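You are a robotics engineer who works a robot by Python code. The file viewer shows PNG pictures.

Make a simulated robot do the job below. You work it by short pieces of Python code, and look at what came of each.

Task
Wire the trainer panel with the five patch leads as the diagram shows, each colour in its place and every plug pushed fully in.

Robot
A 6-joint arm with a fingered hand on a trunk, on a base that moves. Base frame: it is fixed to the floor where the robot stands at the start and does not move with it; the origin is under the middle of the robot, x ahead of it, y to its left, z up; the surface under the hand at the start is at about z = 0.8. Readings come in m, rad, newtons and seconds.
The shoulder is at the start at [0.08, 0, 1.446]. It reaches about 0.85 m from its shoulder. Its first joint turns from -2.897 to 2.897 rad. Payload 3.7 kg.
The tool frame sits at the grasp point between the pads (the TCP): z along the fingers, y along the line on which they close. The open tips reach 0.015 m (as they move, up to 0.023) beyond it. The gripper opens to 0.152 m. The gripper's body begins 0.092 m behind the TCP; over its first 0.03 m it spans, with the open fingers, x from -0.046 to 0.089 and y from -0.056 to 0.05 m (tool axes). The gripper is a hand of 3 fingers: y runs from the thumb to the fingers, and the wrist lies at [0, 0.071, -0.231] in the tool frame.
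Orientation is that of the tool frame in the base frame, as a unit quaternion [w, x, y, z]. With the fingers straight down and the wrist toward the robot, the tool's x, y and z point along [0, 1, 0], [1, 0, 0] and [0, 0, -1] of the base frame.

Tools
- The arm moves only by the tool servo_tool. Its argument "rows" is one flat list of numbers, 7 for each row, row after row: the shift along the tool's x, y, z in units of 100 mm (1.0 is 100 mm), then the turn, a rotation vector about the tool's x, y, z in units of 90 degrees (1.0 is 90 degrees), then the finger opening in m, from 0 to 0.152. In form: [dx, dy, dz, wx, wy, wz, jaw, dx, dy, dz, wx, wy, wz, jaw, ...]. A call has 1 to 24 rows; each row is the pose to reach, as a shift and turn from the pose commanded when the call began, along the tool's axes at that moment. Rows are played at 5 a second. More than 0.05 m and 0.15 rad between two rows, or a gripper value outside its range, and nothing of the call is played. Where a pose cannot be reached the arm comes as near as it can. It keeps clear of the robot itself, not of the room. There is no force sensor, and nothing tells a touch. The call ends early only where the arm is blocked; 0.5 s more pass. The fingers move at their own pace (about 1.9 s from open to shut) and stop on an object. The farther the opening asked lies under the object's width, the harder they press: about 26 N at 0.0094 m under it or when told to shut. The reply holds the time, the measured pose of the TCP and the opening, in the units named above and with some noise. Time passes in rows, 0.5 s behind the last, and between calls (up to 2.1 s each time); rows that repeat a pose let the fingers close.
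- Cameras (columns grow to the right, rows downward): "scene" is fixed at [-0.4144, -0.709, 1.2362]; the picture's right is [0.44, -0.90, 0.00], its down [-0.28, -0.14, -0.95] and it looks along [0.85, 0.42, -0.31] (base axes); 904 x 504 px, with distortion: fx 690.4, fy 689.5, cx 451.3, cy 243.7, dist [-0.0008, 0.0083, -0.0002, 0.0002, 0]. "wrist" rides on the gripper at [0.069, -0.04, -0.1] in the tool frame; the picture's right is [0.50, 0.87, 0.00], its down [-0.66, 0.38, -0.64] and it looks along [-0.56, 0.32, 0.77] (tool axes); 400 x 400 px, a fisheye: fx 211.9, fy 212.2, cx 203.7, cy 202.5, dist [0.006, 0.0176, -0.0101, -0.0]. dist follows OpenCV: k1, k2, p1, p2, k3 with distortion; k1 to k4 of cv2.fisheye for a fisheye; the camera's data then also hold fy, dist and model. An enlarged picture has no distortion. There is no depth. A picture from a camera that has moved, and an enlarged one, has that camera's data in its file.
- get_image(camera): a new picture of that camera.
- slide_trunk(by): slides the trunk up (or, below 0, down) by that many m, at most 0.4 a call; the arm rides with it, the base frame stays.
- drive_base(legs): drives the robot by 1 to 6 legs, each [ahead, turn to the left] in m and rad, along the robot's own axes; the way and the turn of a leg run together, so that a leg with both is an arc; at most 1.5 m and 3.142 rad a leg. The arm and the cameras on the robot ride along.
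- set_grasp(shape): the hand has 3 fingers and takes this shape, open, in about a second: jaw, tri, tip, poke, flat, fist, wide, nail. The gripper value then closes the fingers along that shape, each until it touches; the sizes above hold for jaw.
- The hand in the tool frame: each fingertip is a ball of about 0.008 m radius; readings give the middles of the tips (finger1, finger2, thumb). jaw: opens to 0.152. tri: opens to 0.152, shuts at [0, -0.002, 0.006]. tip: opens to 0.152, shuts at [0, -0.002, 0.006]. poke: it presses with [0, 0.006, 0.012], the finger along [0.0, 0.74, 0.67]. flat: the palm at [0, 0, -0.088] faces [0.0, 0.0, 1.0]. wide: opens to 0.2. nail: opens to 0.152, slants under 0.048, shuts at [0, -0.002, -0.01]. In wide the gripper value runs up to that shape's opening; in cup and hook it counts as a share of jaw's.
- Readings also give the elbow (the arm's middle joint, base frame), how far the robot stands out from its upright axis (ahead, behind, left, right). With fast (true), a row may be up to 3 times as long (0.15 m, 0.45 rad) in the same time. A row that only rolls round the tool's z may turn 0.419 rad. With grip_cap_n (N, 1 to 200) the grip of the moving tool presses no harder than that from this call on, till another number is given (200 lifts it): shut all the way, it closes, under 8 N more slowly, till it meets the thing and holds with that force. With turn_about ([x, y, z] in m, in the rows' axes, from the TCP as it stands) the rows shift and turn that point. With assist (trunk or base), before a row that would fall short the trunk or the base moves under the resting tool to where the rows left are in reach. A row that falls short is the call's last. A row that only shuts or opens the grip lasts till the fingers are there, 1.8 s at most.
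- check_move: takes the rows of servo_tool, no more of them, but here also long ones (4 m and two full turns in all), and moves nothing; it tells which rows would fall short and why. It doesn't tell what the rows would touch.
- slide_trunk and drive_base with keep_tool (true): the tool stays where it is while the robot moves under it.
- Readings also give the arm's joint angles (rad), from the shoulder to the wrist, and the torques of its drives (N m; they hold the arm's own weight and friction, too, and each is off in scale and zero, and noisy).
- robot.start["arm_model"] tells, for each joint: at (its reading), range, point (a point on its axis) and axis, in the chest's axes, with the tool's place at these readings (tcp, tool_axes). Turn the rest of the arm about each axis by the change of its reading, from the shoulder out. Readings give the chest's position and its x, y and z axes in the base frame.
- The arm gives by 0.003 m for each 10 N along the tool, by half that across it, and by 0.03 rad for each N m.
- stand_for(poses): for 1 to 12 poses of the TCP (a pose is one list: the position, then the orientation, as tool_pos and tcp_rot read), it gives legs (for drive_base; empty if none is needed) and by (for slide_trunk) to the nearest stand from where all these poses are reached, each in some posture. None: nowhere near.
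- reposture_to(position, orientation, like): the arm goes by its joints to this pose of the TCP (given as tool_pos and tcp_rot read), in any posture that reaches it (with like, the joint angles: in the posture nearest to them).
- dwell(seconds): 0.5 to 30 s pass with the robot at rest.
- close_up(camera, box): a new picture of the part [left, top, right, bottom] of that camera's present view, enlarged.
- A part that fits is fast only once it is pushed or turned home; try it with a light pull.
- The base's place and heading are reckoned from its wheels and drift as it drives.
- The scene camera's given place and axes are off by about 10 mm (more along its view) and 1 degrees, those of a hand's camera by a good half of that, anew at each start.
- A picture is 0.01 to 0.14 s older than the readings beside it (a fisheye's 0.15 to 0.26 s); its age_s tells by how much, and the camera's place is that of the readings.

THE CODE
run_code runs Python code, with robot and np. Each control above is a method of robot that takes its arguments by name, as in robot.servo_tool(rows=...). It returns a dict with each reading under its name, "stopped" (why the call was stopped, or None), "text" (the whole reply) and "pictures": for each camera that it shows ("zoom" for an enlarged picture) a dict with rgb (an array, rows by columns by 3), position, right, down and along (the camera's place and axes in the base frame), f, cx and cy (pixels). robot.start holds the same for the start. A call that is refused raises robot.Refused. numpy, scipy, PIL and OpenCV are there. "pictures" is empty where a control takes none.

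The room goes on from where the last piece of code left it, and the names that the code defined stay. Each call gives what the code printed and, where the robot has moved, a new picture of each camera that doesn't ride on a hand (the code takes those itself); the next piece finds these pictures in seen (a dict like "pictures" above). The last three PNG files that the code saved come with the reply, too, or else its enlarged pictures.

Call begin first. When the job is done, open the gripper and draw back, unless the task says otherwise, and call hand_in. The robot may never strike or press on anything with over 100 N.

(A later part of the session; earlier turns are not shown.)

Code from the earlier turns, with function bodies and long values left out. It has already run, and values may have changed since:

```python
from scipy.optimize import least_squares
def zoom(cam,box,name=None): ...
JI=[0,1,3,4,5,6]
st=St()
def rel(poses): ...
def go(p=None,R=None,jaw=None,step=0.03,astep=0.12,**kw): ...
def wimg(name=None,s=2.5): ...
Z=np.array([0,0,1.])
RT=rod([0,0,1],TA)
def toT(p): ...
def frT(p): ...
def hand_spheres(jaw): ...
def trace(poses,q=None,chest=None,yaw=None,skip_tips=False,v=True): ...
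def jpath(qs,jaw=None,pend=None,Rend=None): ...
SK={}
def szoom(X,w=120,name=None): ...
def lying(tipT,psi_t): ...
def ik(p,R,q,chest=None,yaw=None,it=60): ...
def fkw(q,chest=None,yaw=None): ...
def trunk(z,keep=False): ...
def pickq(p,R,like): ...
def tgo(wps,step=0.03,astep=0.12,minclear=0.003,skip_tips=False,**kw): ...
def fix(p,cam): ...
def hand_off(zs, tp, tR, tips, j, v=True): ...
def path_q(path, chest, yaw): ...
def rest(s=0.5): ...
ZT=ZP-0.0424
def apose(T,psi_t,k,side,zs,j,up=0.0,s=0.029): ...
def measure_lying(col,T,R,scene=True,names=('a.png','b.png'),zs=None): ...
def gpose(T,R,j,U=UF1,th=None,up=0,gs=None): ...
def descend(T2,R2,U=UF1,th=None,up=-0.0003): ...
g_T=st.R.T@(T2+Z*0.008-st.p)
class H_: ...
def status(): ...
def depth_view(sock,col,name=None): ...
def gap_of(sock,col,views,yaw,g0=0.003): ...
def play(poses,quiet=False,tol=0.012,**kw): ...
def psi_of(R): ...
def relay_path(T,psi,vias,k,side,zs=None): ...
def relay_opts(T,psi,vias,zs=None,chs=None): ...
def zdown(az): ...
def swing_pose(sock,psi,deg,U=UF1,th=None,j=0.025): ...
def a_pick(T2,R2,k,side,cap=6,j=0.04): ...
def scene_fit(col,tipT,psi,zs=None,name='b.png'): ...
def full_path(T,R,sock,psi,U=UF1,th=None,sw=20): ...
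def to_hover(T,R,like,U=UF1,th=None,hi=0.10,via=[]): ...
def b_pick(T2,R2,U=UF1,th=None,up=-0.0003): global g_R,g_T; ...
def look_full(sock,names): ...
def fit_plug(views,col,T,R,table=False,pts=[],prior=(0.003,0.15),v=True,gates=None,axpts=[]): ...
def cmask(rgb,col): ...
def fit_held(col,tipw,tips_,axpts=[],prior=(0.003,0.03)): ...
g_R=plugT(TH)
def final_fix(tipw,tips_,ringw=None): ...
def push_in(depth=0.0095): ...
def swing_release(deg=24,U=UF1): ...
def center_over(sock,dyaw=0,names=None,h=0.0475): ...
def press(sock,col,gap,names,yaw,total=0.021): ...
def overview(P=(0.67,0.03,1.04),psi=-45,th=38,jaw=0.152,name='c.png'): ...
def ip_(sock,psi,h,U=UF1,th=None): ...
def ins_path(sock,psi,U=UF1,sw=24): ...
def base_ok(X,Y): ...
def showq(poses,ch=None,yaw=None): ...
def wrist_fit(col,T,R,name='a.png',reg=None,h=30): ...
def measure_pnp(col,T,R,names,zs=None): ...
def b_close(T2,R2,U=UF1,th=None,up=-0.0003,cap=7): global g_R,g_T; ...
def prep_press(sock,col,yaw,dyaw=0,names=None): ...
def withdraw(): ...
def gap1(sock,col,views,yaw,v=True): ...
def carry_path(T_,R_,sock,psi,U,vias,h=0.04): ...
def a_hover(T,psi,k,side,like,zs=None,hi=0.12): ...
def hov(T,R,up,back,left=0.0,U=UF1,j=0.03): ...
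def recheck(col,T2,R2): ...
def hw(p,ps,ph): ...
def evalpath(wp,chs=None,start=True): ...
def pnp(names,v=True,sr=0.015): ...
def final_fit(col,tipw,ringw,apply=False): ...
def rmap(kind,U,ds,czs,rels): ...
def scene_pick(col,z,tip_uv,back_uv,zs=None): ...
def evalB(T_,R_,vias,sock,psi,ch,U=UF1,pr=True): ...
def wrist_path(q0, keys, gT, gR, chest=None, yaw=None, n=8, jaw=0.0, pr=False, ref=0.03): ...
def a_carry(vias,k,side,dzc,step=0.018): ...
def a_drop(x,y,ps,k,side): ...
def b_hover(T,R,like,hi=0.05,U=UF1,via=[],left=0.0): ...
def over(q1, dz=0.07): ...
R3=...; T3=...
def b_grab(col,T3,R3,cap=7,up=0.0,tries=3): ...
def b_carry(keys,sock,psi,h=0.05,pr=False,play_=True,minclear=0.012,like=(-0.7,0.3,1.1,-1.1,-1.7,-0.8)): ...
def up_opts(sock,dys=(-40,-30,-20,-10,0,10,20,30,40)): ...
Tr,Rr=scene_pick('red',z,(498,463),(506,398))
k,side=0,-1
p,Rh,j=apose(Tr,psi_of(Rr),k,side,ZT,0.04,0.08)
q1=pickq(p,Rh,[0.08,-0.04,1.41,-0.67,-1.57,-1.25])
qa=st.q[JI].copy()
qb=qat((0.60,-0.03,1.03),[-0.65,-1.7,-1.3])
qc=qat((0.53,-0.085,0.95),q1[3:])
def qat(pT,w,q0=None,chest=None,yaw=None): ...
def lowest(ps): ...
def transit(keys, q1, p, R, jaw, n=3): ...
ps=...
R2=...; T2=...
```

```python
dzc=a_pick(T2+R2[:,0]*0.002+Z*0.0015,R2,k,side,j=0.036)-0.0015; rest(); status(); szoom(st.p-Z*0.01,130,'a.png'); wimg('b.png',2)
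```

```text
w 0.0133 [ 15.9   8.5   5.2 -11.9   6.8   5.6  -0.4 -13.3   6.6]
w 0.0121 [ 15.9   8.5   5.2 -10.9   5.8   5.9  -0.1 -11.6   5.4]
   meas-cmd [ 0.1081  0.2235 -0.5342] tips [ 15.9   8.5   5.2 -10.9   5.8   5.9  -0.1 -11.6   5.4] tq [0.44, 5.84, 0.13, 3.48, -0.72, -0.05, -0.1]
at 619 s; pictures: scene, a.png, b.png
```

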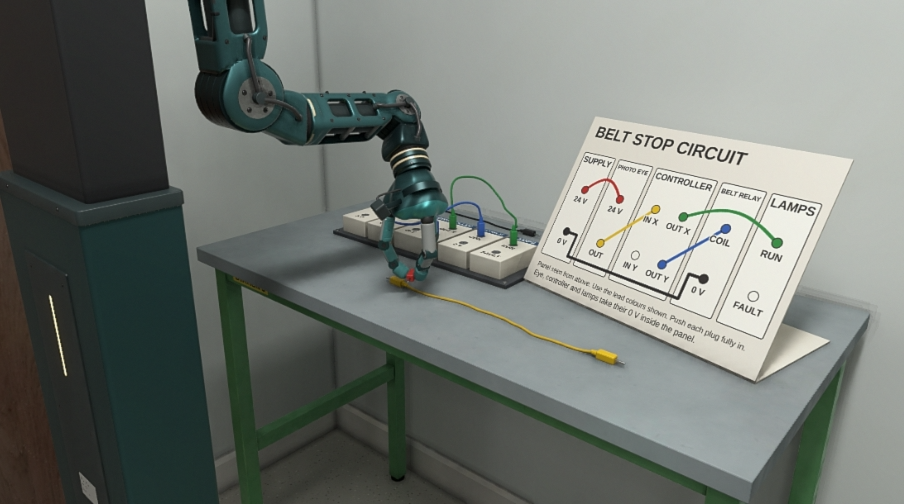

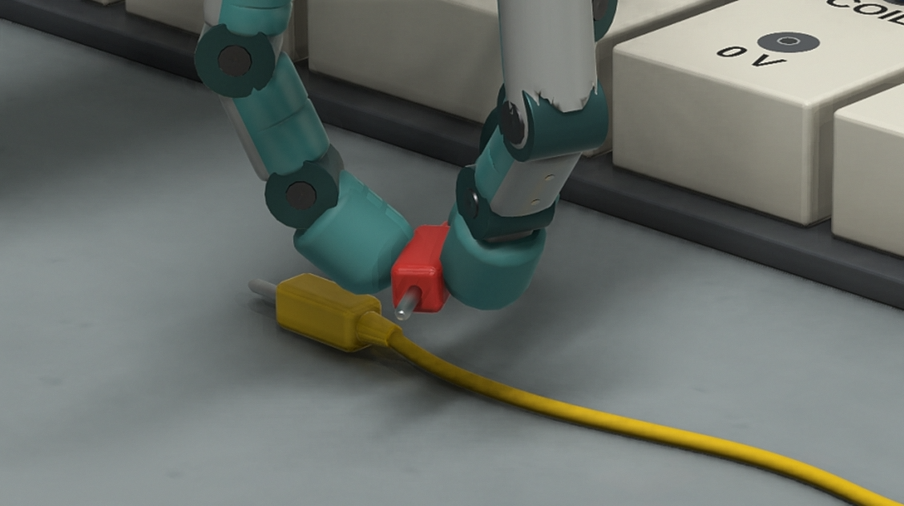

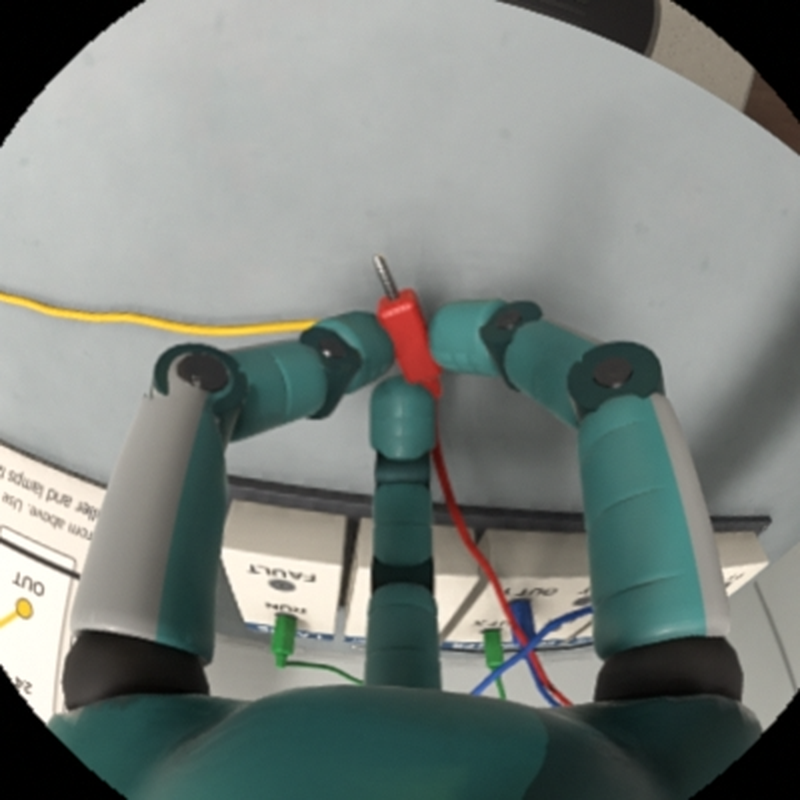

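```python
def a_frame(k,side):
    T_,R_=lying((0.5,0.0),0.0); p,Rh,j=apose(T_,0.0,k,side,ZT,0.0); return Rh.T@(T_-p),Rh.T@R_
aT,aR=a_frame(k,side); FLx,FLy,FLp=0.535,0.315,93
pe=apose(frT([FLx,FLy,0]),FLp,k,side,ZT+dzc,0.0,0.02); qe=pickq(pe[0],pe[1],[-0.65,0.23,1.07,0.73,-1.22,1.56]); print(qe)
q0,e,P=ik(st.p,st.R,st.q[JI]); ce=toT(pe[0]+pe[1]@(aT-aR[:,0]*0.03))
out,Q=wrist_path(q0,[((0.485,-0.04,0.84),(-0.6,-1.8,-1.0)),((0.47,0.04,0.84),(-0.35,-1.9,-0.5)),((0.47,0.14,0.84),(0.15,-1.9,0.2)),((0.50,0.23,0.84),(0.6,-1.65,0.9)),(ce,qe[3:])],aT,aR,pr=True); out.append(pe); trace(out); print(len(out))
print(robot.check_move(rows=rel(out[::3]))['text'][:300])
```

```text
[-0.653   0.2477  1.1182  0.7139 -1.3631  1.4986]
   [ 0.5  -0.06  0.84] err 0.000 [-0.01 -0.18  1.68 -0.63 -1.76 -1.12] a [-0.83 -0.56 -0.06] n [-0.07  0.    1.  ] (0.0349, 'table', 0)
   [ 0.48 -0.04  0.84] err 0.000 [-0.08 -0.23  1.73 -0.6  -1.8  -1.  ] a [-0.85 -0.52 -0.08] n [-0.1   0.01  0.99] (0.0362, 'table', 0)
   [ 0.48 -0.03  0.84] err 0.000 [-0.12 -0.25  1.75 -0.56 -1.82 -0.92] a [-0.87 -0.48 -0.12] n [-0.13 -0.    0.99] (0.036, 'table', 12)
   [0.48 0.01 0.84] err 0.000 [-0.24 -0.28  1.79 -0.45 -1.86 -0.71] a [-0.9  -0.41 -0.19] n [-0.19 -0.04  0.98] (0.0353, 'table', 12)
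   [0.47 0.04 0.84] err 0.000 [-0.37 -0.29  1.8  -0.35 -1.9  -0.5 ] a [-0.91 -0.34 -0.23] n [-0.22 -0.06  0.97] (0.0347, 'table', 12)
   [0.47 0.07 0.84] err 0.000 [-0.42 -0.29  1.81 -0.2  -1.9  -0.29] a [-0.94 -0.18 -0.28] n [-0.26 -0.11  0.96] (0.0337, 'table', 12)
   [0.47 0.1  0.84] err 0.000 [-0.48 -0.27  1.8  -0.06 -1.9  -0.09] a [-0.96 -0.02 -0.28] n [-0.28 -0.15  0.95] (0.033, 'table', 12)
   [0.47 0.13 0.84] err 0.000 [-0.52 -0.24  1.77  0.09 -1.9   0.12] a [-0.96  0.14 -0.25] n [-0.27 -0.17  0.95] (0.0327, 'table', 12)
   [0.47 0.14 0.84] err 0.000 [-0.54 -0.22  1.75  0.15 -1.9   0.2 ] a [-0.95  0.2  -0.22] n [-0.26 -0.17  0.95] (0.0328, 'table', 12)
   [0.47 0.15 0.84] err 0.000 [-0.55 -0.2   1.73  0.22 -1.86  0.31] a [-0.93  0.31 -0.21] n [-0.28 -0.18  0.94] (0.0326, 'table', 12)
   [0.48 0.18 0.84] err 0.000 [-0.57 -0.17  1.69  0.34 -1.79  0.49] a [-0.87  0.47 -0.17] n [-0.28 -0.19  0.94] (0.0326, 'table', 12)
   [0.49 0.2  0.84] err 0.000 [-0.58 -0.12  1.64  0.46 -1.73  0.68] a [-0.77  0.63 -0.09] n [-0.27 -0.18  0.95] (0.0331, 'table', 12)
   [0.5  0.23 0.84] err 0.000 [-0.59 -0.06  1.56  0.58 -1.66  0.86] a [-0.64  0.77 -0.  ] n [-0.22 -0.18  0.96] (0.0341, 'table', 12)
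   [0.5  0.23 0.84] err 0.000 [-0.59 -0.05  1.55  0.6  -1.65  0.9 ] a [-0.61  0.79  0.02] n [-0.21 -0.18  0.96] (0.0341, 'table', 6)
   [0.51 0.25 0.84] err 0.000 [-0.62  0.02  1.46  0.63 -1.57  1.07] a [-0.48  0.88  0.03] n [-0.18 -0.13  0.97] (0.0301, 'table', 6)
   [0.52 0.27 0.83] err 0.000 [-0.64  0.11  1.33  0.67 -1.47  1.28] a [-0.28  0.96  0.03] n [-0.12 -0.06  0.99] (0.0253, 'table', 6)
   [0.54 0.29 0.82] err 0.000 [-0.65  0.25  1.12  0.71 -1.36  1.5 ] a [-0.05  1.   -0.  ] n [0. 0. 1.] (0.021, 'table', 0)
trace: err 0.0002 marg 0.11 dq 0.05 clear (0.021, 'table', 0) qend [-0.65  0.25  1.12  0.71 -1.36  1.5 ]
71
every row is in reach
fingertips at the last pose, as now bent (base frame): [[0.605, 0.13, 0.83], [0.579, 0.125, 0.83], [0.584, 0.146, 0.831]]
at 619 s; pictures: scene
```

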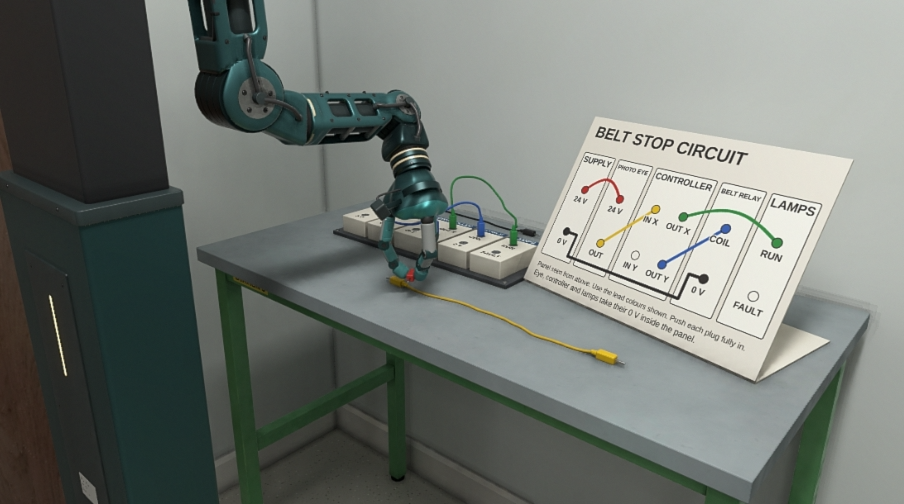

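```python
if play(out):
    rest(); status(); szoom(frT([0.6,0.17,0.85]),230,'a.png'); wimg('b.png',2)
```

```text
t 634.3 pos(T) [0.5335 0.2866 0.8349] err mm [1.0954 0.4531 0.3658] w 0.012 q [-0.65  0.25  1.12  0.72 -1.36  1.5 ]
   meas-cmd [0.5951 0.2539 0.3658] tips [ 15.9   8.5   5.2  -9.7   5.1   6.   -0.1 -11.6   5.4] tq [0.24, 8.64, -0.05, 3.98, 0.78, 0.01, -0.07]
at 635 s; pictures: scene, a.png, b.png
```

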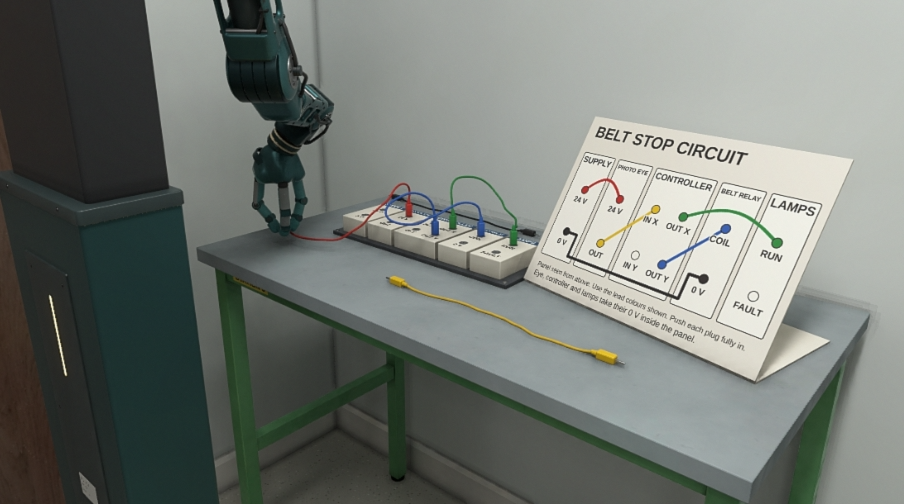

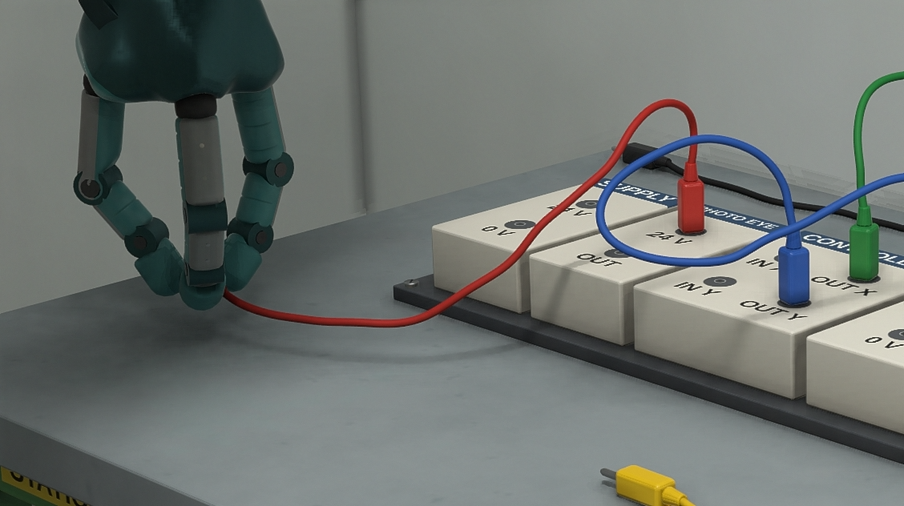

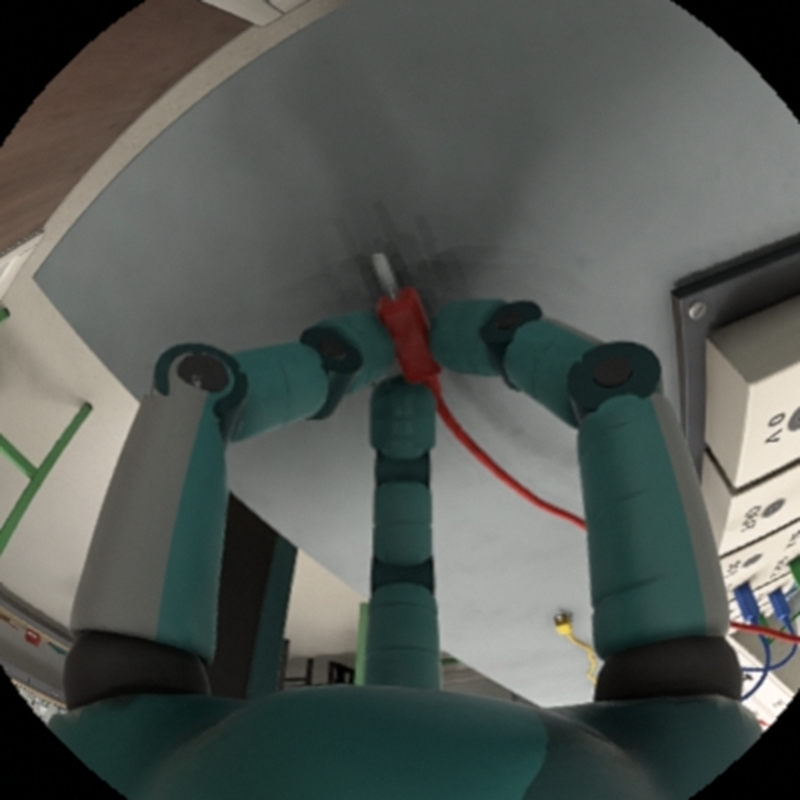

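```python
if a_drop(FLx,FLy,98,k,side):
    Tr,Rr=wrist_fit('red',*lying((FLx,FLy),88)); wimg('b.png',2)
    p,Rh,j=hov(Tr,Rr,0.05,0.022); q1=pickq(p,Rh,[-0.32,0.11,1.24,0.63,-1.78,-0.44]); print(q1)
    ps=transit([((0.525,0.27,0.895),0.5)],q1,p,Rh,0.03)
```

```text
hand off right/up mm [-0.1547 -0.1438] n 67 rms 0.39
dz 0.1
trace: err 0.0002 marg 0.65 dq 0.05 clear (0.0341, 'table', 2) qend [-0.65  0.31  0.96  0.72 -1.34  1.36]
t 636.5 pos(T) [0.5354 0.2862 0.8186] err mm [0.4617 0.329  1.9673] w 0.012 q [-0.65  0.3   0.96  0.72 -1.35  1.36]
t 639.5 pos(T) [0.5356 0.2863 0.8581] err mm [0.6619 0.4287 1.4673] w 0.06 q [-0.64  0.25  1.21  0.71 -1.49  1.48]
fit n [291] rms mm 0.22 tip(T) [0.5381 0.3191 0.8055] psi_t 92.7 a(T) [-0.047   0.9989  0.    ]
[-0.3135  0.2063  1.0832  0.5846 -1.7829 -0.5559]
trace: err 0.0002 marg 0.22 dq 0.14 clear (0.0445, 'table', 6) qend [-0.31  0.21  1.08  0.58 -1.78 -0.56]
rows 20 lowest points [[0.53, 0.26, 0.84], [0.53, 0.26, 0.85], [0.53, 0.26, 0.85], [0.54, 0.26, 0.86], [0.54, 0.25, 0.87], [0.54, 0.26, 0.87], [0.51, 0.27, 0.87], [0.52, 0.27, 0.86], [0.52, 0.27, 0.85], [0.52, 0.26, 0.85]]
at 640 s; pictures: scene, a.png, b.png
```

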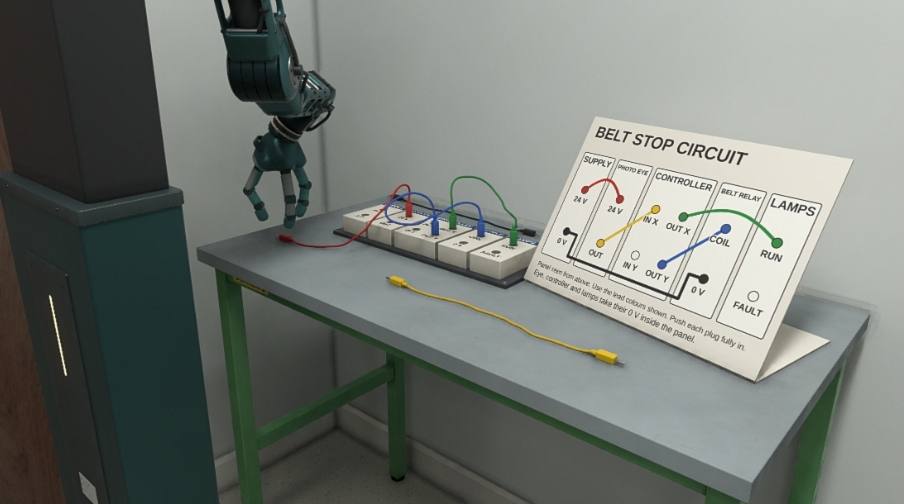

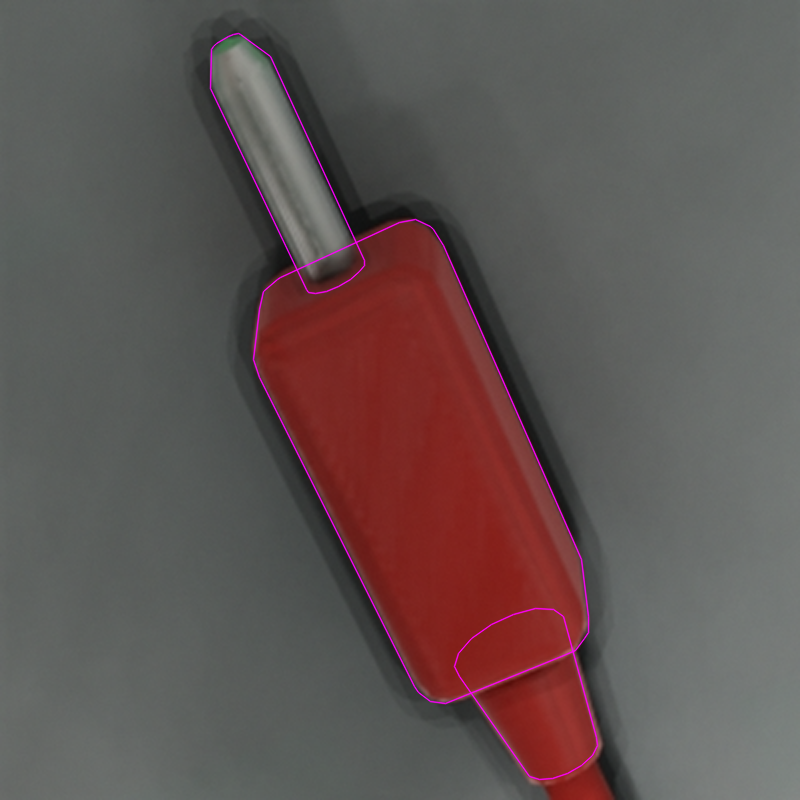

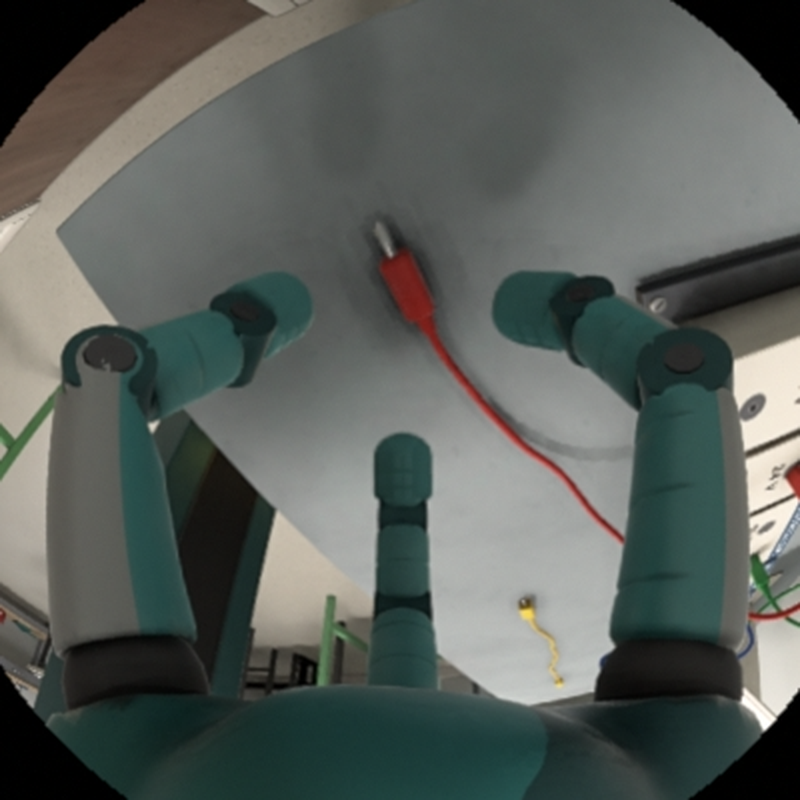

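```python
for cz in (1.42,1.44,1.46):
    ch=np.r_[st.chest[:2],cz]; print(cz); showq([hov(Tr,Rr,0.05,0.022),gpose(Tr,Rr,0.0)],ch)
    for psi in (155,165,175):
        pth=ins_path('S24',psi); print('  psi',psi,[(round(float(m),2),np.round(Q[0],2),np.round(Q[2],2),np.round(Q[-1],2)) for m,dq,Q in path_q(pth,ch,st.yaw)])
```

```text
1.42
   [0.54  0.267 0.872] [array([-0.31,  0.15,  1.38,  0.63, -1.98, -0.41])]
   [0.54  0.287 0.819] [array([-0.37,  0.22,  1.06,  0.61, -1.75, -0.51])]
  psi 155 [(-0.95, array([-0.83,  0.48,  1.11,  2.01,  1.9 ,  2.32]), array([-0.83,  0.6 ,  0.58,  2.1 ,  1.71,  2.7 ]), array([-0.67,  0.63,  0.77,  2.36,  1.73,  2.24])), (0.1, array([-0.83,  0.48,  1.11, -1.14, -1.91, -0.82]), array([-0.83,  0.6 ,  0.58, -1.04, -1.71, -0.44]), array([-0.67,  0.63,  0.77, -0.78, -1.73, -0.9 ]))]
  psi 165 [(-0.81, array([-0.83,  0.36,  1.31,  1.98,  1.77,  2.17]), array([-0.83,  0.42,  0.91,  2.02,  1.63,  2.49]), array([-0.67,  0.53,  0.96,  2.32,  1.67,  2.06])), (0.23, array([-0.83,  0.36,  1.31, -1.16, -1.77, -0.97]), array([-0.83,  0.42,  0.91, -1.12, -1.63, -0.65]), array([-0.67,  0.53,  0.96, -0.82, -1.67, -1.08]))]
  psi 175 [(-0.66, array([-0.81,  0.26,  1.47,  1.99,  1.62,  2.05]), array([-0.81,  0.29,  1.11,  1.98,  1.49,  2.34]), array([-0.66,  0.45,  1.1 ,  2.3 ,  1.57,  1.89])), (0.39, array([-0.81,  0.26,  1.47, -1.15, -1.62, -1.1 ]), array([-0.81,  0.29,  1.11, -1.16, -1.49, -0.81]), array([-0.66,  0.45,  1.1 , -0.84, -1.57, -1.25]))]
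1.44
   [0.54  0.267 0.872] [array([-0.31,  0.16,  1.28,  0.61, -1.91, -0.46])]
   [0.54  0.287 0.819] [array([-0.37,  0.26,  0.92,  0.6 , -1.67, -0.57])]
  psi 155 []
  psi 165 [(-0.78, array([-0.83,  0.37,  1.22,  1.99,  1.74,  2.25]), array([-0.83,  0.47,  0.75,  2.02,  1.58,  2.59]), array([-0.67,  0.55,  0.83,  2.32,  1.6 ,  2.13])), (0.27, array([-0.83,  0.37,  1.22, -1.15, -1.74, -0.89]), array([-0.83,  0.47,  0.75, -1.12, -1.58, -0.55]), array([-0.67,  0.55,  0.83, -0.82, -1.6 , -1.01]))]
  psi 175 [(-0.63, array([-0.81,  0.26,  1.39,  1.99,  1.58,  2.12]), array([-0.81,  0.32,  0.99,  1.97,  1.45,  2.42]), array([-0.66,  0.46,  0.99,  2.3 ,  1.51,  1.96])), (0.42, array([-0.81,  0.26,  1.39, -1.15, -1.59, -1.03]), array([-0.81,  0.32,  0.99, -1.17, -1.45, -0.72]), array([-0.66,  0.46,  0.99, -0.84, -1.51, -1.18]))]
1.46
   [0.54  0.267 0.872] [array([-0.31,  0.19,  1.17,  0.59, -1.84, -0.52])]
   [0.54  0.287 0.819] [array([-0.37,  0.32,  0.74,  0.6 , -1.56, -0.64])]
  psi 155 []
  psi 165 [(-0.75, array([-0.83,  0.38,  1.13,  2.  ,  1.71,  2.32]), array([-0.83,  0.55,  0.5 ,  2.02,  1.51,  2.74]), array([-0.67,  0.6 ,  0.67,  2.32,  1.52,  2.22])), (0.15, array([-0.83,  0.38,  1.13, -1.14, -1.71, -0.82]), array([-0.83,  0.55,  0.5 , -1.12, -1.51, -0.4 ]), array([-0.67,  0.6 ,  0.67, -0.82, -1.52, -0.92]))]
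  psi 175 [(-0.59, array([-0.81,  0.26,  1.3 ,  1.99,  1.55,  2.19]), array([-0.81,  0.36,  0.84,  1.96,  1.41,  2.53]), array([-0.66,  0.49,  0.87,  2.29,  1.45,  2.03])), (0.45, array([-0.81,  0.26,  1.3 , -1.15, -1.55, -0.95]), array([-0.81,  0.36,  0.84, -1.18, -1.41, -0.62]), array([-0.66,  0.49,  0.87, -0.85, -1.45, -1.11]))]
at 640 s; pictures: none, as the robot has not moved
```

```python
def go_b(col,T,R,like=(-0.32,0.11,1.24,0.63,-1.78,-0.44),hi=0.05,left=0.0):
    global T2,R2,T3,R3
    p,Rh,j=hov(T,R,hi,0.022,left); q1=pickq(p,Rh,like)
    if q1 is None: print('no ik'); return False
    mid=(toT(st.p)+toT(p))/2+[-0.005,0,0.025]; ps=transit([(mid,0.5)],q1,p,Rh,0.03)
    if not(ps and play(ps) and tgo([hov(T,R,0.022,0.025,left)],step=0.015)): return False
    T2,R2=measure_lying(col,T,R,names=('c.png','d.png'))
    if not descend(T2,R2,up=0.0): return False
    T3,R3=recheck(col,T2,R2); return True
trunk(1.44,keep=True)
ok=go_b('red',Tr,Rr)
```

```text
base(T) [0.1978 0.0071 0.    ] yaw_t 0.2 chest z 1.4417 tcp(T) [0.5359 0.2867 0.8577] stopped None
trace: err 0.0002 marg 0.10 dq 0.14 clear (0.044, 'table', 6) qend [-0.31  0.17  1.27  0.61 -1.91 -0.47]
rows 20 lowest points [[0.53, 0.26, 0.84], [0.53, 0.26, 0.85], [0.54, 0.26, 0.85], [0.54, 0.26, 0.86], [0.55, 0.26, 0.87], [0.55, 0.26, 0.87], [0.52, 0.28, 0.86], [0.52, 0.27, 0.86], [0.52, 0.27, 0.85], [0.52, 0.26, 0.85]]
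t 645.4 pos(T) [0.5389 0.2664 0.873 ] err mm [-1.8392 -0.6292  1.0485] w 0.0295 q [-0.31  0.17  1.28  0.6  -1.91 -0.47]
trace: err 0.0000 marg 0.15 dq 0.08 clear (0.0237, 'table', 6) qend [-0.3   0.2   1.12  0.58 -1.81 -0.55]
t 646.2 pos(T) [0.5419 0.2636 0.8447] err mm [ 1.0152 -1.2062  0.7485] w 0.0295 q [-0.3   0.2   1.12  0.58 -1.81 -0.55]
fit n [77] rms mm 0.32 tip(T) [0.5397 0.3214 0.8055] psi_t 91.9 a(T) [-0.0337  0.9994  0.    ]
hand off right/up mm [-0.3144 -0.4877] n 85 rms 0.30
hand true-minus-read (T) mm [ 1.3627  2.4623 -1.3654] left over [0.0745 0.0691 0.    ]
fit n [192] rms mm 0.16 tip(T) [0.5386 0.3189 0.8069] psi_t 91.2 a(T) [-0.0216  0.9998  0.    ]
axis z in command terms 0.8067
trace: err 0.0002 marg 0.22 dq 0.04 clear (0.015, 'table', 8) qend [-0.37  0.24  0.96  0.61 -1.67 -0.54]
t 648.4 pos(T) [0.5387 0.2882 0.8223] err mm [-0.0818 -0.994  -0.0801] w 0.0264 q [-0.38  0.24  0.96  0.61 -1.67 -0.54]
plug moved (along,left) mm -0.29477437060096046 -0.1190582307168129 deg 0.9506709585737099
   meas-cmd [-0.0822 -1.194   0.0199] tips [ 18.3  11.2   5.3 -17.8  11.3   6.2   0.3 -21.3   6.1] tq [0.35, 8.54, -0.01, 3.29, 0.92, -0.26, -0.21]
at 649 s; pictures: scene, c.png, a.png, b.png
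```

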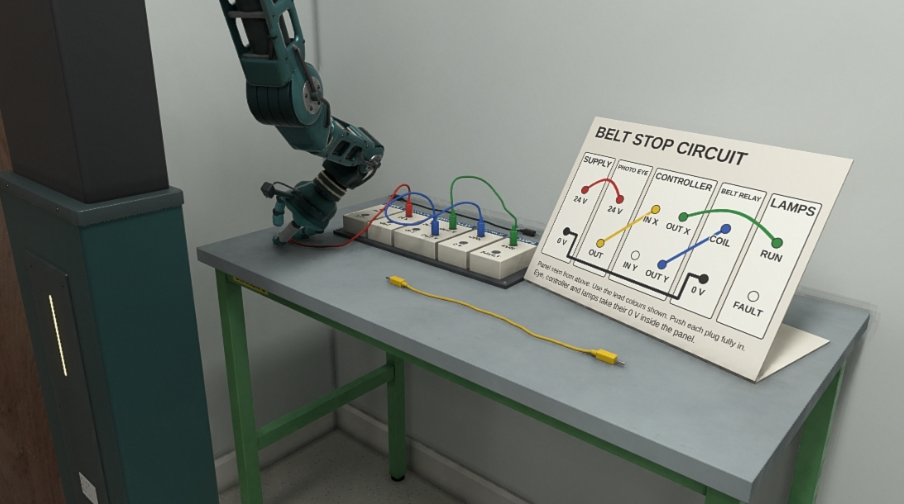

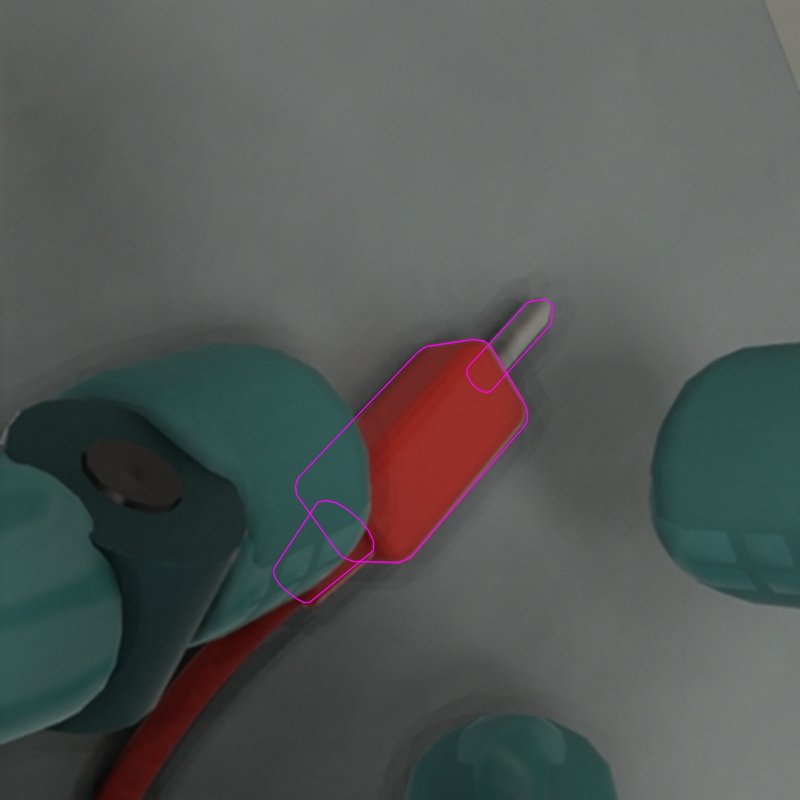

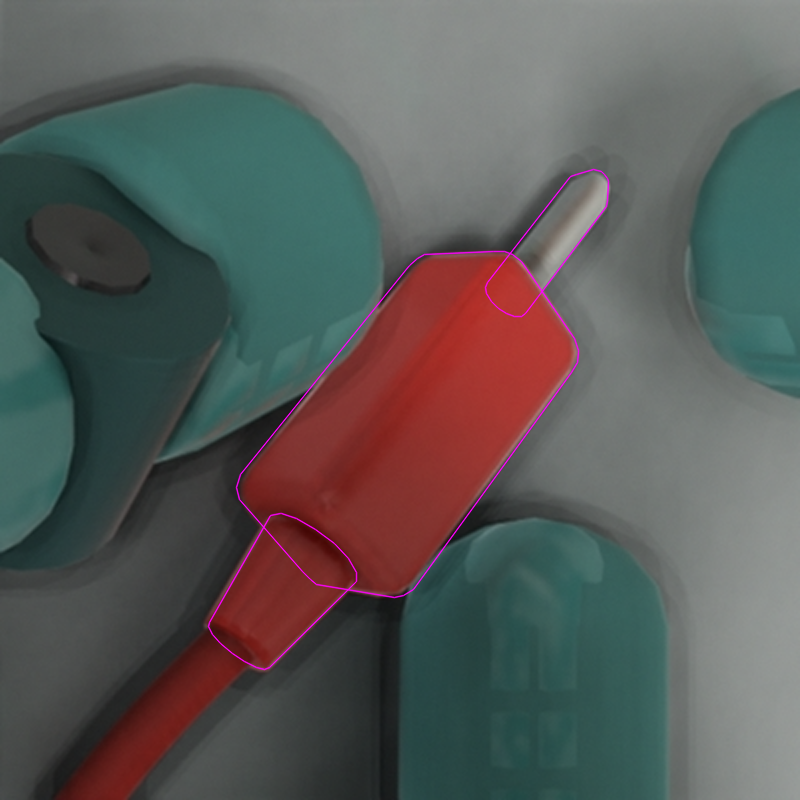

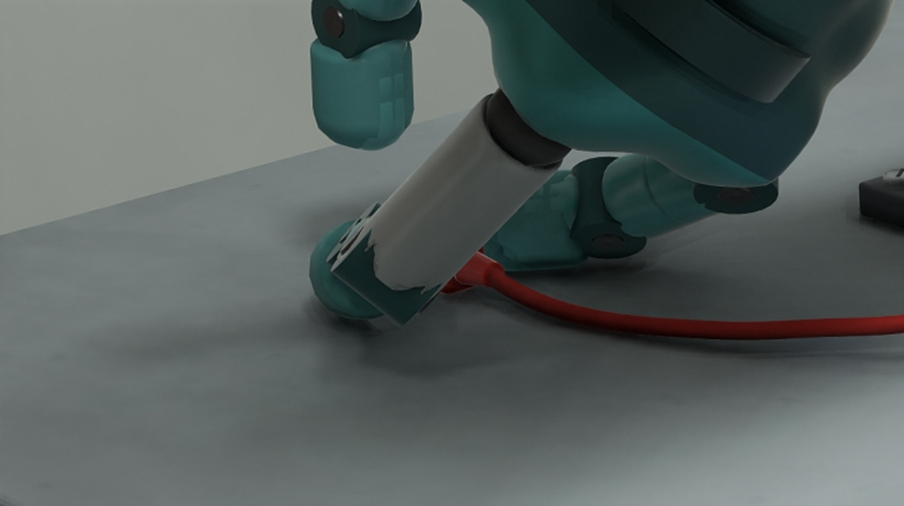

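```python
ok=b_grab('red',T3,R3); print(ok)
if ok:
    q0,e,P=ik(st.p,st.R,st.q[JI])
    out,Q=wrist_path(q0,[((0.57,0.33,0.87),(0.55,-1.7,-0.55)),((0.69,0.38,0.97),(0.1,-1.7,-0.55)),((0.81,0.32,1.06),(-0.4,-1.7,-0.6)),((0.875,0.22,1.10),(-0.7,-1.7,-0.7))],g_T,g_R,pr=True); trace(out); print(len(out))
    print([round(float(np.linalg.norm(p+R@(g_T-g_R[:,0]*0.049)-SK['P24']-Z*0.036)),2) for p,R,j in out[::4]])
```

```text
tips [  9.1   5.7   3.9 -11.9   6.4   4.9  -0.1 -15.5   5.1]
t 651.6 pos(T) [0.5377 0.2871 0.8205] err mm [-0.9235  0.5391  0.7794] w 0.0176 q [-0.37  0.25  0.94  0.6  -1.67 -0.56]
tips [  9.1   5.7   3.9 -11.9   6.4   4.9  -0.1 -15.5   5.1]
  r3 6.3 tips [  5.5   3.    0.8 -10.7   5.7   4.7  -0.8 -15.4   5. ]
side distance 0.02330901113303608
   meas-cmd [ 0.9735 -1.364   0.6794] tips [  4.3   2.8   1.8 -10.7   5.7   4.7  -0.8 -15.4   5. ] tq [0.26, 8.18, 0.42, 3.52, 0.88, -0.31, -0.2]
True
   [0.56 0.31 0.85] err 0.000 [-0.43  0.21  1.2   0.57 -1.71 -0.54] a [-0.11  0.99  0.02] n [-0.17 -0.04  0.99] (0.0456, 'panel', 9)
   [0.57 0.33 0.87] err 0.000 [-0.46  0.22  1.26  0.55 -1.7  -0.55] a [-0.15  0.99  0.03] n [-0.25 -0.07  0.97] (0.061, 'panel', 9)
   [0.59 0.34 0.89] err 0.000 [-0.49  0.25  1.33  0.46 -1.7  -0.55] a [-0.19  0.98 -0.02] n [-0.37 -0.05  0.93] (0.082, 'panel', 15)
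   [0.65 0.36 0.94] err 0.000 [-0.57  0.35  1.42  0.24 -1.7  -0.55] a [-0.22  0.96 -0.18] n [-0.61  0.01  0.79] (0.1109, 'panel', 15)
   [0.69 0.38 0.97] err 0.000 [-0.62  0.43  1.41  0.1  -1.7  -0.55] a [-0.2   0.94 -0.27] n [-0.71  0.05  0.7 ] (0.1443, 'panel', 15)
   [0.71 0.37 0.99] err 0.000 [-0.62  0.43  1.47  0.   -1.7  -0.56] a [-0.15  0.93 -0.33] n [-0.78  0.1   0.62] (0.1551, 'panel', 15)
   [0.77 0.34 1.03] err 0.000 [-0.62  0.49  1.5  -0.25 -1.7  -0.58] a [-0.    0.88 -0.47] n [-0.88  0.23  0.42] (0.1519, 'wall', 7)
   [0.81 0.32 1.06] err 0.000 [-0.62  0.56  1.46 -0.4  -1.7  -0.6 ] a [ 0.09  0.83 -0.56] n [-0.9   0.31  0.31] (0.1191, 'wall', 7)
   [0.83 0.3  1.07] err 0.000 [-0.59  0.57  1.47 -0.48 -1.7  -0.62] a [ 0.15  0.79 -0.6 ] n [-0.9   0.36  0.25] (0.1047, 'wall', 7)
   [0.87 0.23 1.1 ] err 0.000 [-0.54  0.62  1.42 -0.66 -1.7  -0.69] a [ 0.26  0.66 -0.71] n [-0.88  0.47  0.11] (0.066, 'wall', 6)
   [0.88 0.22 1.1 ] err 0.000 [-0.52  0.64  1.4  -0.7  -1.7  -0.7 ] a [ 0.28  0.63 -0.73] n [-0.87  0.49  0.08] (0.058, 'wall', 6)
trace: err 0.0002 marg 0.28 dq 0.05 clear (0.027, 'table', 12) qend [-0.52  0.64  1.4  -0.7  -1.7  -0.7 ]
36
[0.24, 0.23, 0.23, 0.23, 0.24, 0.25, 0.26, 0.27, 0.28]
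at 655 s; pictures: scene, a.png, b.png
```

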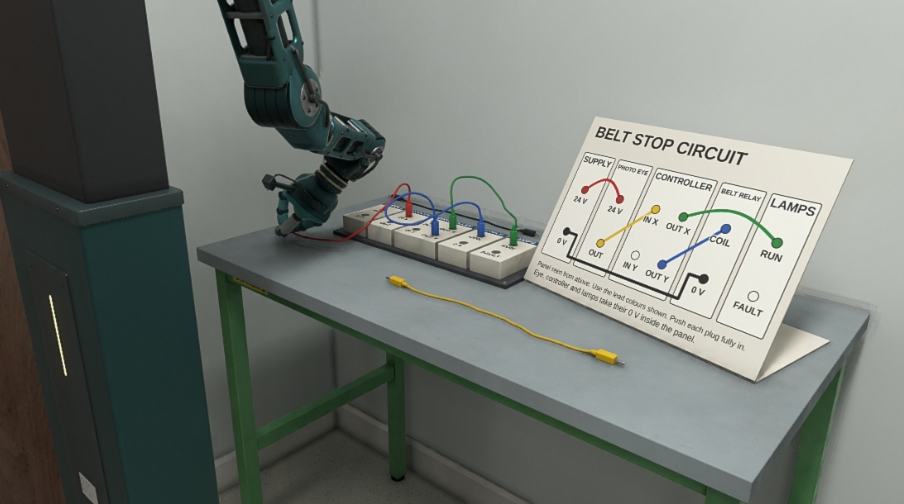

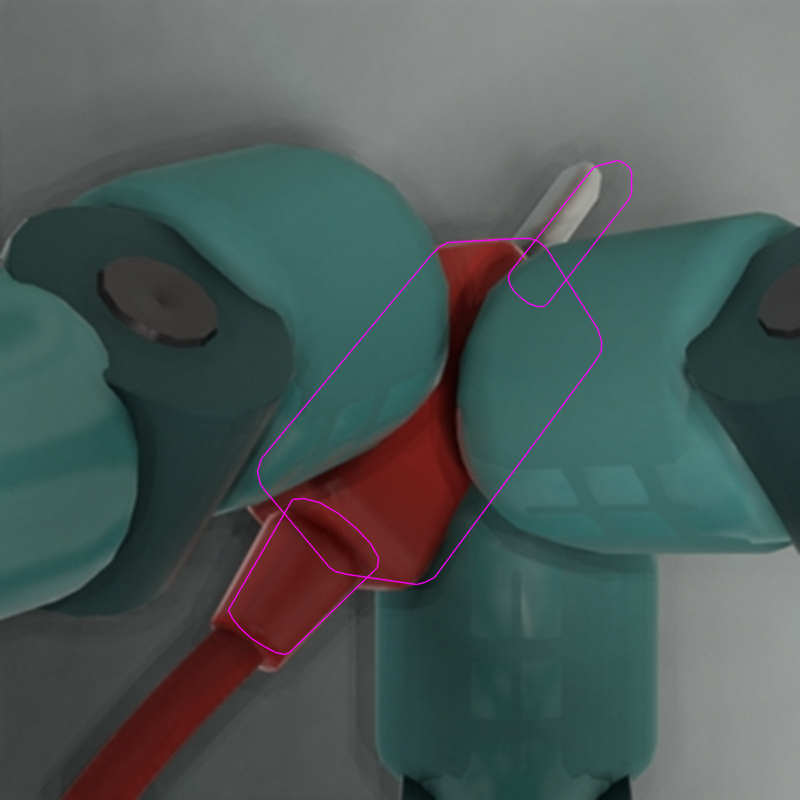

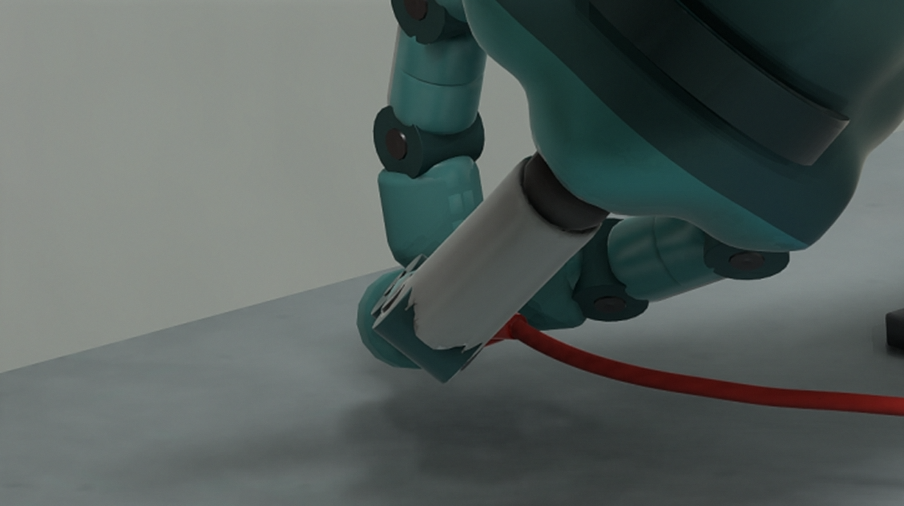

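```python
go(*gpose(T3,R3,0.0,up=0.0),step=0.005,quiet=True)
play([gpose(T3,R3,j,up=-0.0004) for j in (0.018,0.022,0.026,0.026)],quiet=True); T4,R4=recheck('red',T3,R3)
off,d=hand_off([szoom(st.p,100)],st.p,st.R,st.tips,st.r['width'])
ok=b_grab('red',T4,R4,up=-0.0009); print(ok)
```

```text
plug moved (along,left) mm -1.5882633598770288 1.8953975993751646 deg 0.4772574276321109
   meas-cmd [ 0.5028 -0.6868  0.9199] tips [ 17.9   9.8   5.4 -18.8  10.8   5.3   0.  -20.3   5.8] tq [0.17, 8.71, 0.73, 3.79, 0.89, -0.25, -0.17]
hand off right/up mm [ 0.052  -0.6703] n 86 rms 0.24
tips [  9.2   5.    4.2 -12.7   6.9   4.6   0.2 -15.6   4.7]
t 660.6 pos(T) [0.5368 0.2856 0.8196] err mm [0.0801 0.4546 0.7794] w 0.0158 q [-0.37  0.26  0.93  0.59 -1.67 -0.58]
tips [  9.2   5.    4.2 -12.7   6.9   4.6  -0.1 -13.5   5.3]
  r3 5.6 tips [  4.9   2.7   2.1 -11.7   7.3   5.   -0.1 -13.5   5.3]
side distance 0.02381785044877056
   meas-cmd [ 0.179  -0.2456  2.0794] tips [  4.9   2.7   2.1 -11.7   7.3   5.   -0.1 -13.5   5.3] tq [-0.14, 9.2, 0.22, 2.95, 1.0, -0.21, -0.13]
True
at 663 s; pictures: scene, a.png, b.png
```

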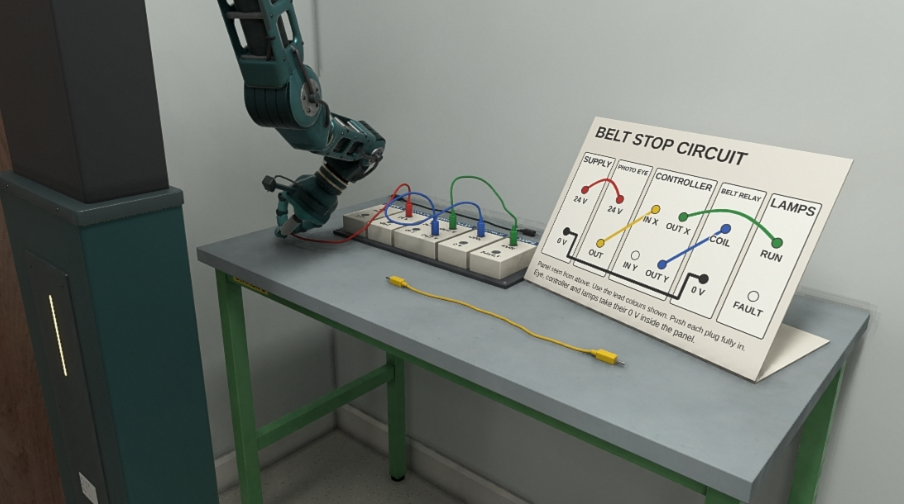

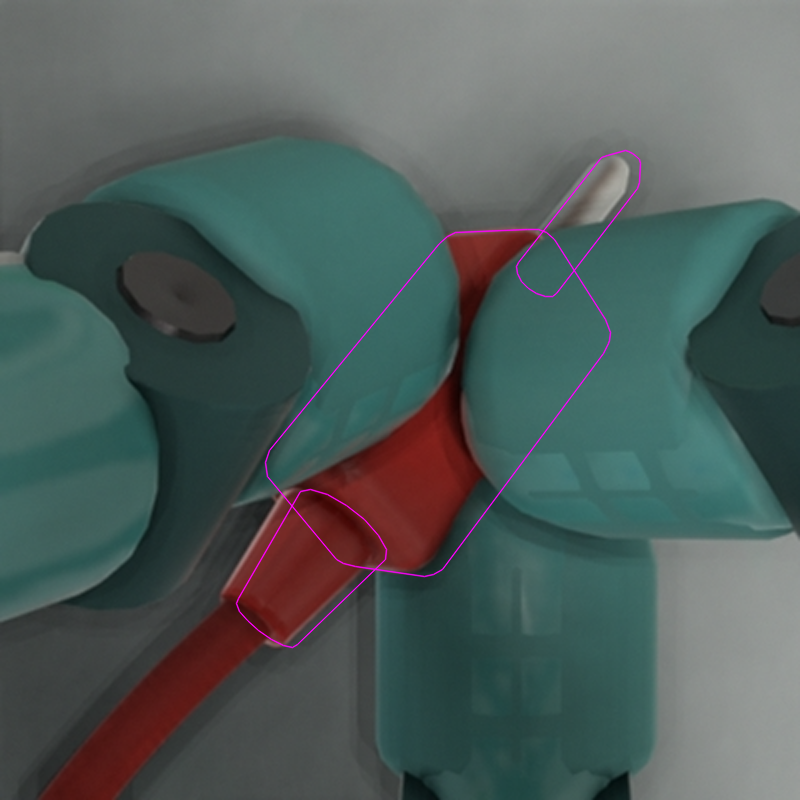

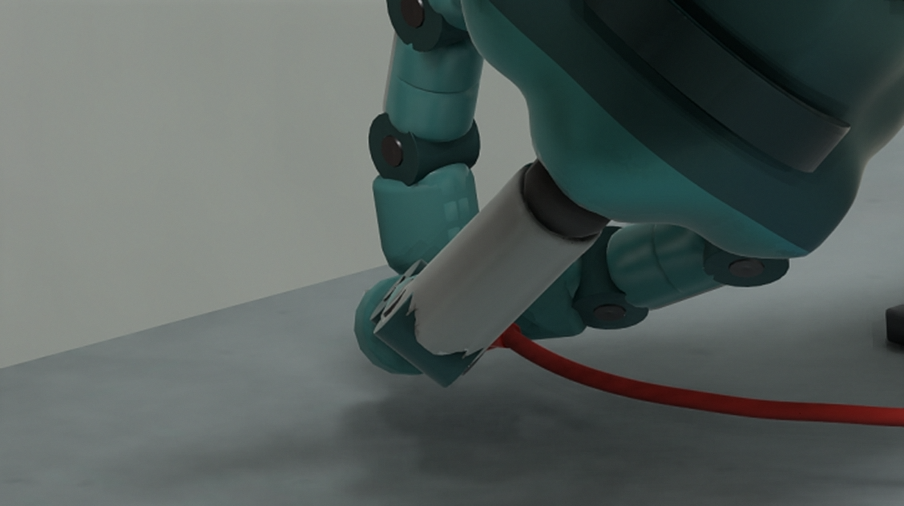

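```python
def plug_px(col):
    w=fix(wimg(),'wrist'); z=zoom('wrist',[155,140,235,220]); m,_=cmask(z['rgb'],col); ys,xs=np.nonzero(m[:200]); return np.round([xs.mean(),ys.mean(),m[:200].sum()],1) if len(xs) else None
a=plug_px('red'); rest(2.0); b=plug_px('red'); print(a,b); status()
if np.abs(a[:2]-b[:2]).max()<2:
    q0,e,P=ik(st.p,st.R,st.q[JI])
    out,Q=wrist_path(q0,[((0.57,0.33,0.87),(0.55,-1.7,-0.55)),((0.69,0.38,0.97),(0.1,-1.7,-0.55)),((0.81,0.32,1.06),(-0.4,-1.7,-0.6)),((0.885,0.22,1.115),(-0.7,-1.7,-0.7))],g_T,g_R); me,mm,dj,w_,q=trace(out)
    if w_[0]>0.02 and me<0.002 and play(out):
        rest(); print(plug_px('red')); status(); szoom(frT([0.78,0.17,1.0]),330,'a.png'); wimg('b.png',2)
```

```text
[ 215.   144.4 1240. ] [ 215.1  144.1 1224. ]
   meas-cmd [ 0.179  -0.2456  2.0794] tips [  4.9   2.7   2.1 -11.7   7.3   5.   -0.1 -13.5   5.3] tq [0.18, 8.67, -0.12, 3.55, 0.93, -0.25, -0.19]
trace: err 0.0002 marg 0.28 dq 0.05 clear (0.0261, 'table', 12) qend [-0.51  0.67  1.38 -0.7  -1.7  -0.7 ]
t 673.8 pos(T) [0.8731 0.2263 1.1186] err mm [-0.2052  1.8979  1.0077] w 0.0134 q [-0.52  0.67  1.38 -0.7  -1.7  -0.7 ]
[219.4 137.3 509. ]
   meas-cmd [-0.405   1.9982  0.9077] tips [  4.9   2.7   2.1 -11.7   7.3   5.    0.6 -13.8   5.6] tq [0.58, 13.61, -0.18, 3.82, -0.68, 0.49, -0.02]
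at 674 s; pictures: scene, a.png, b.png
```

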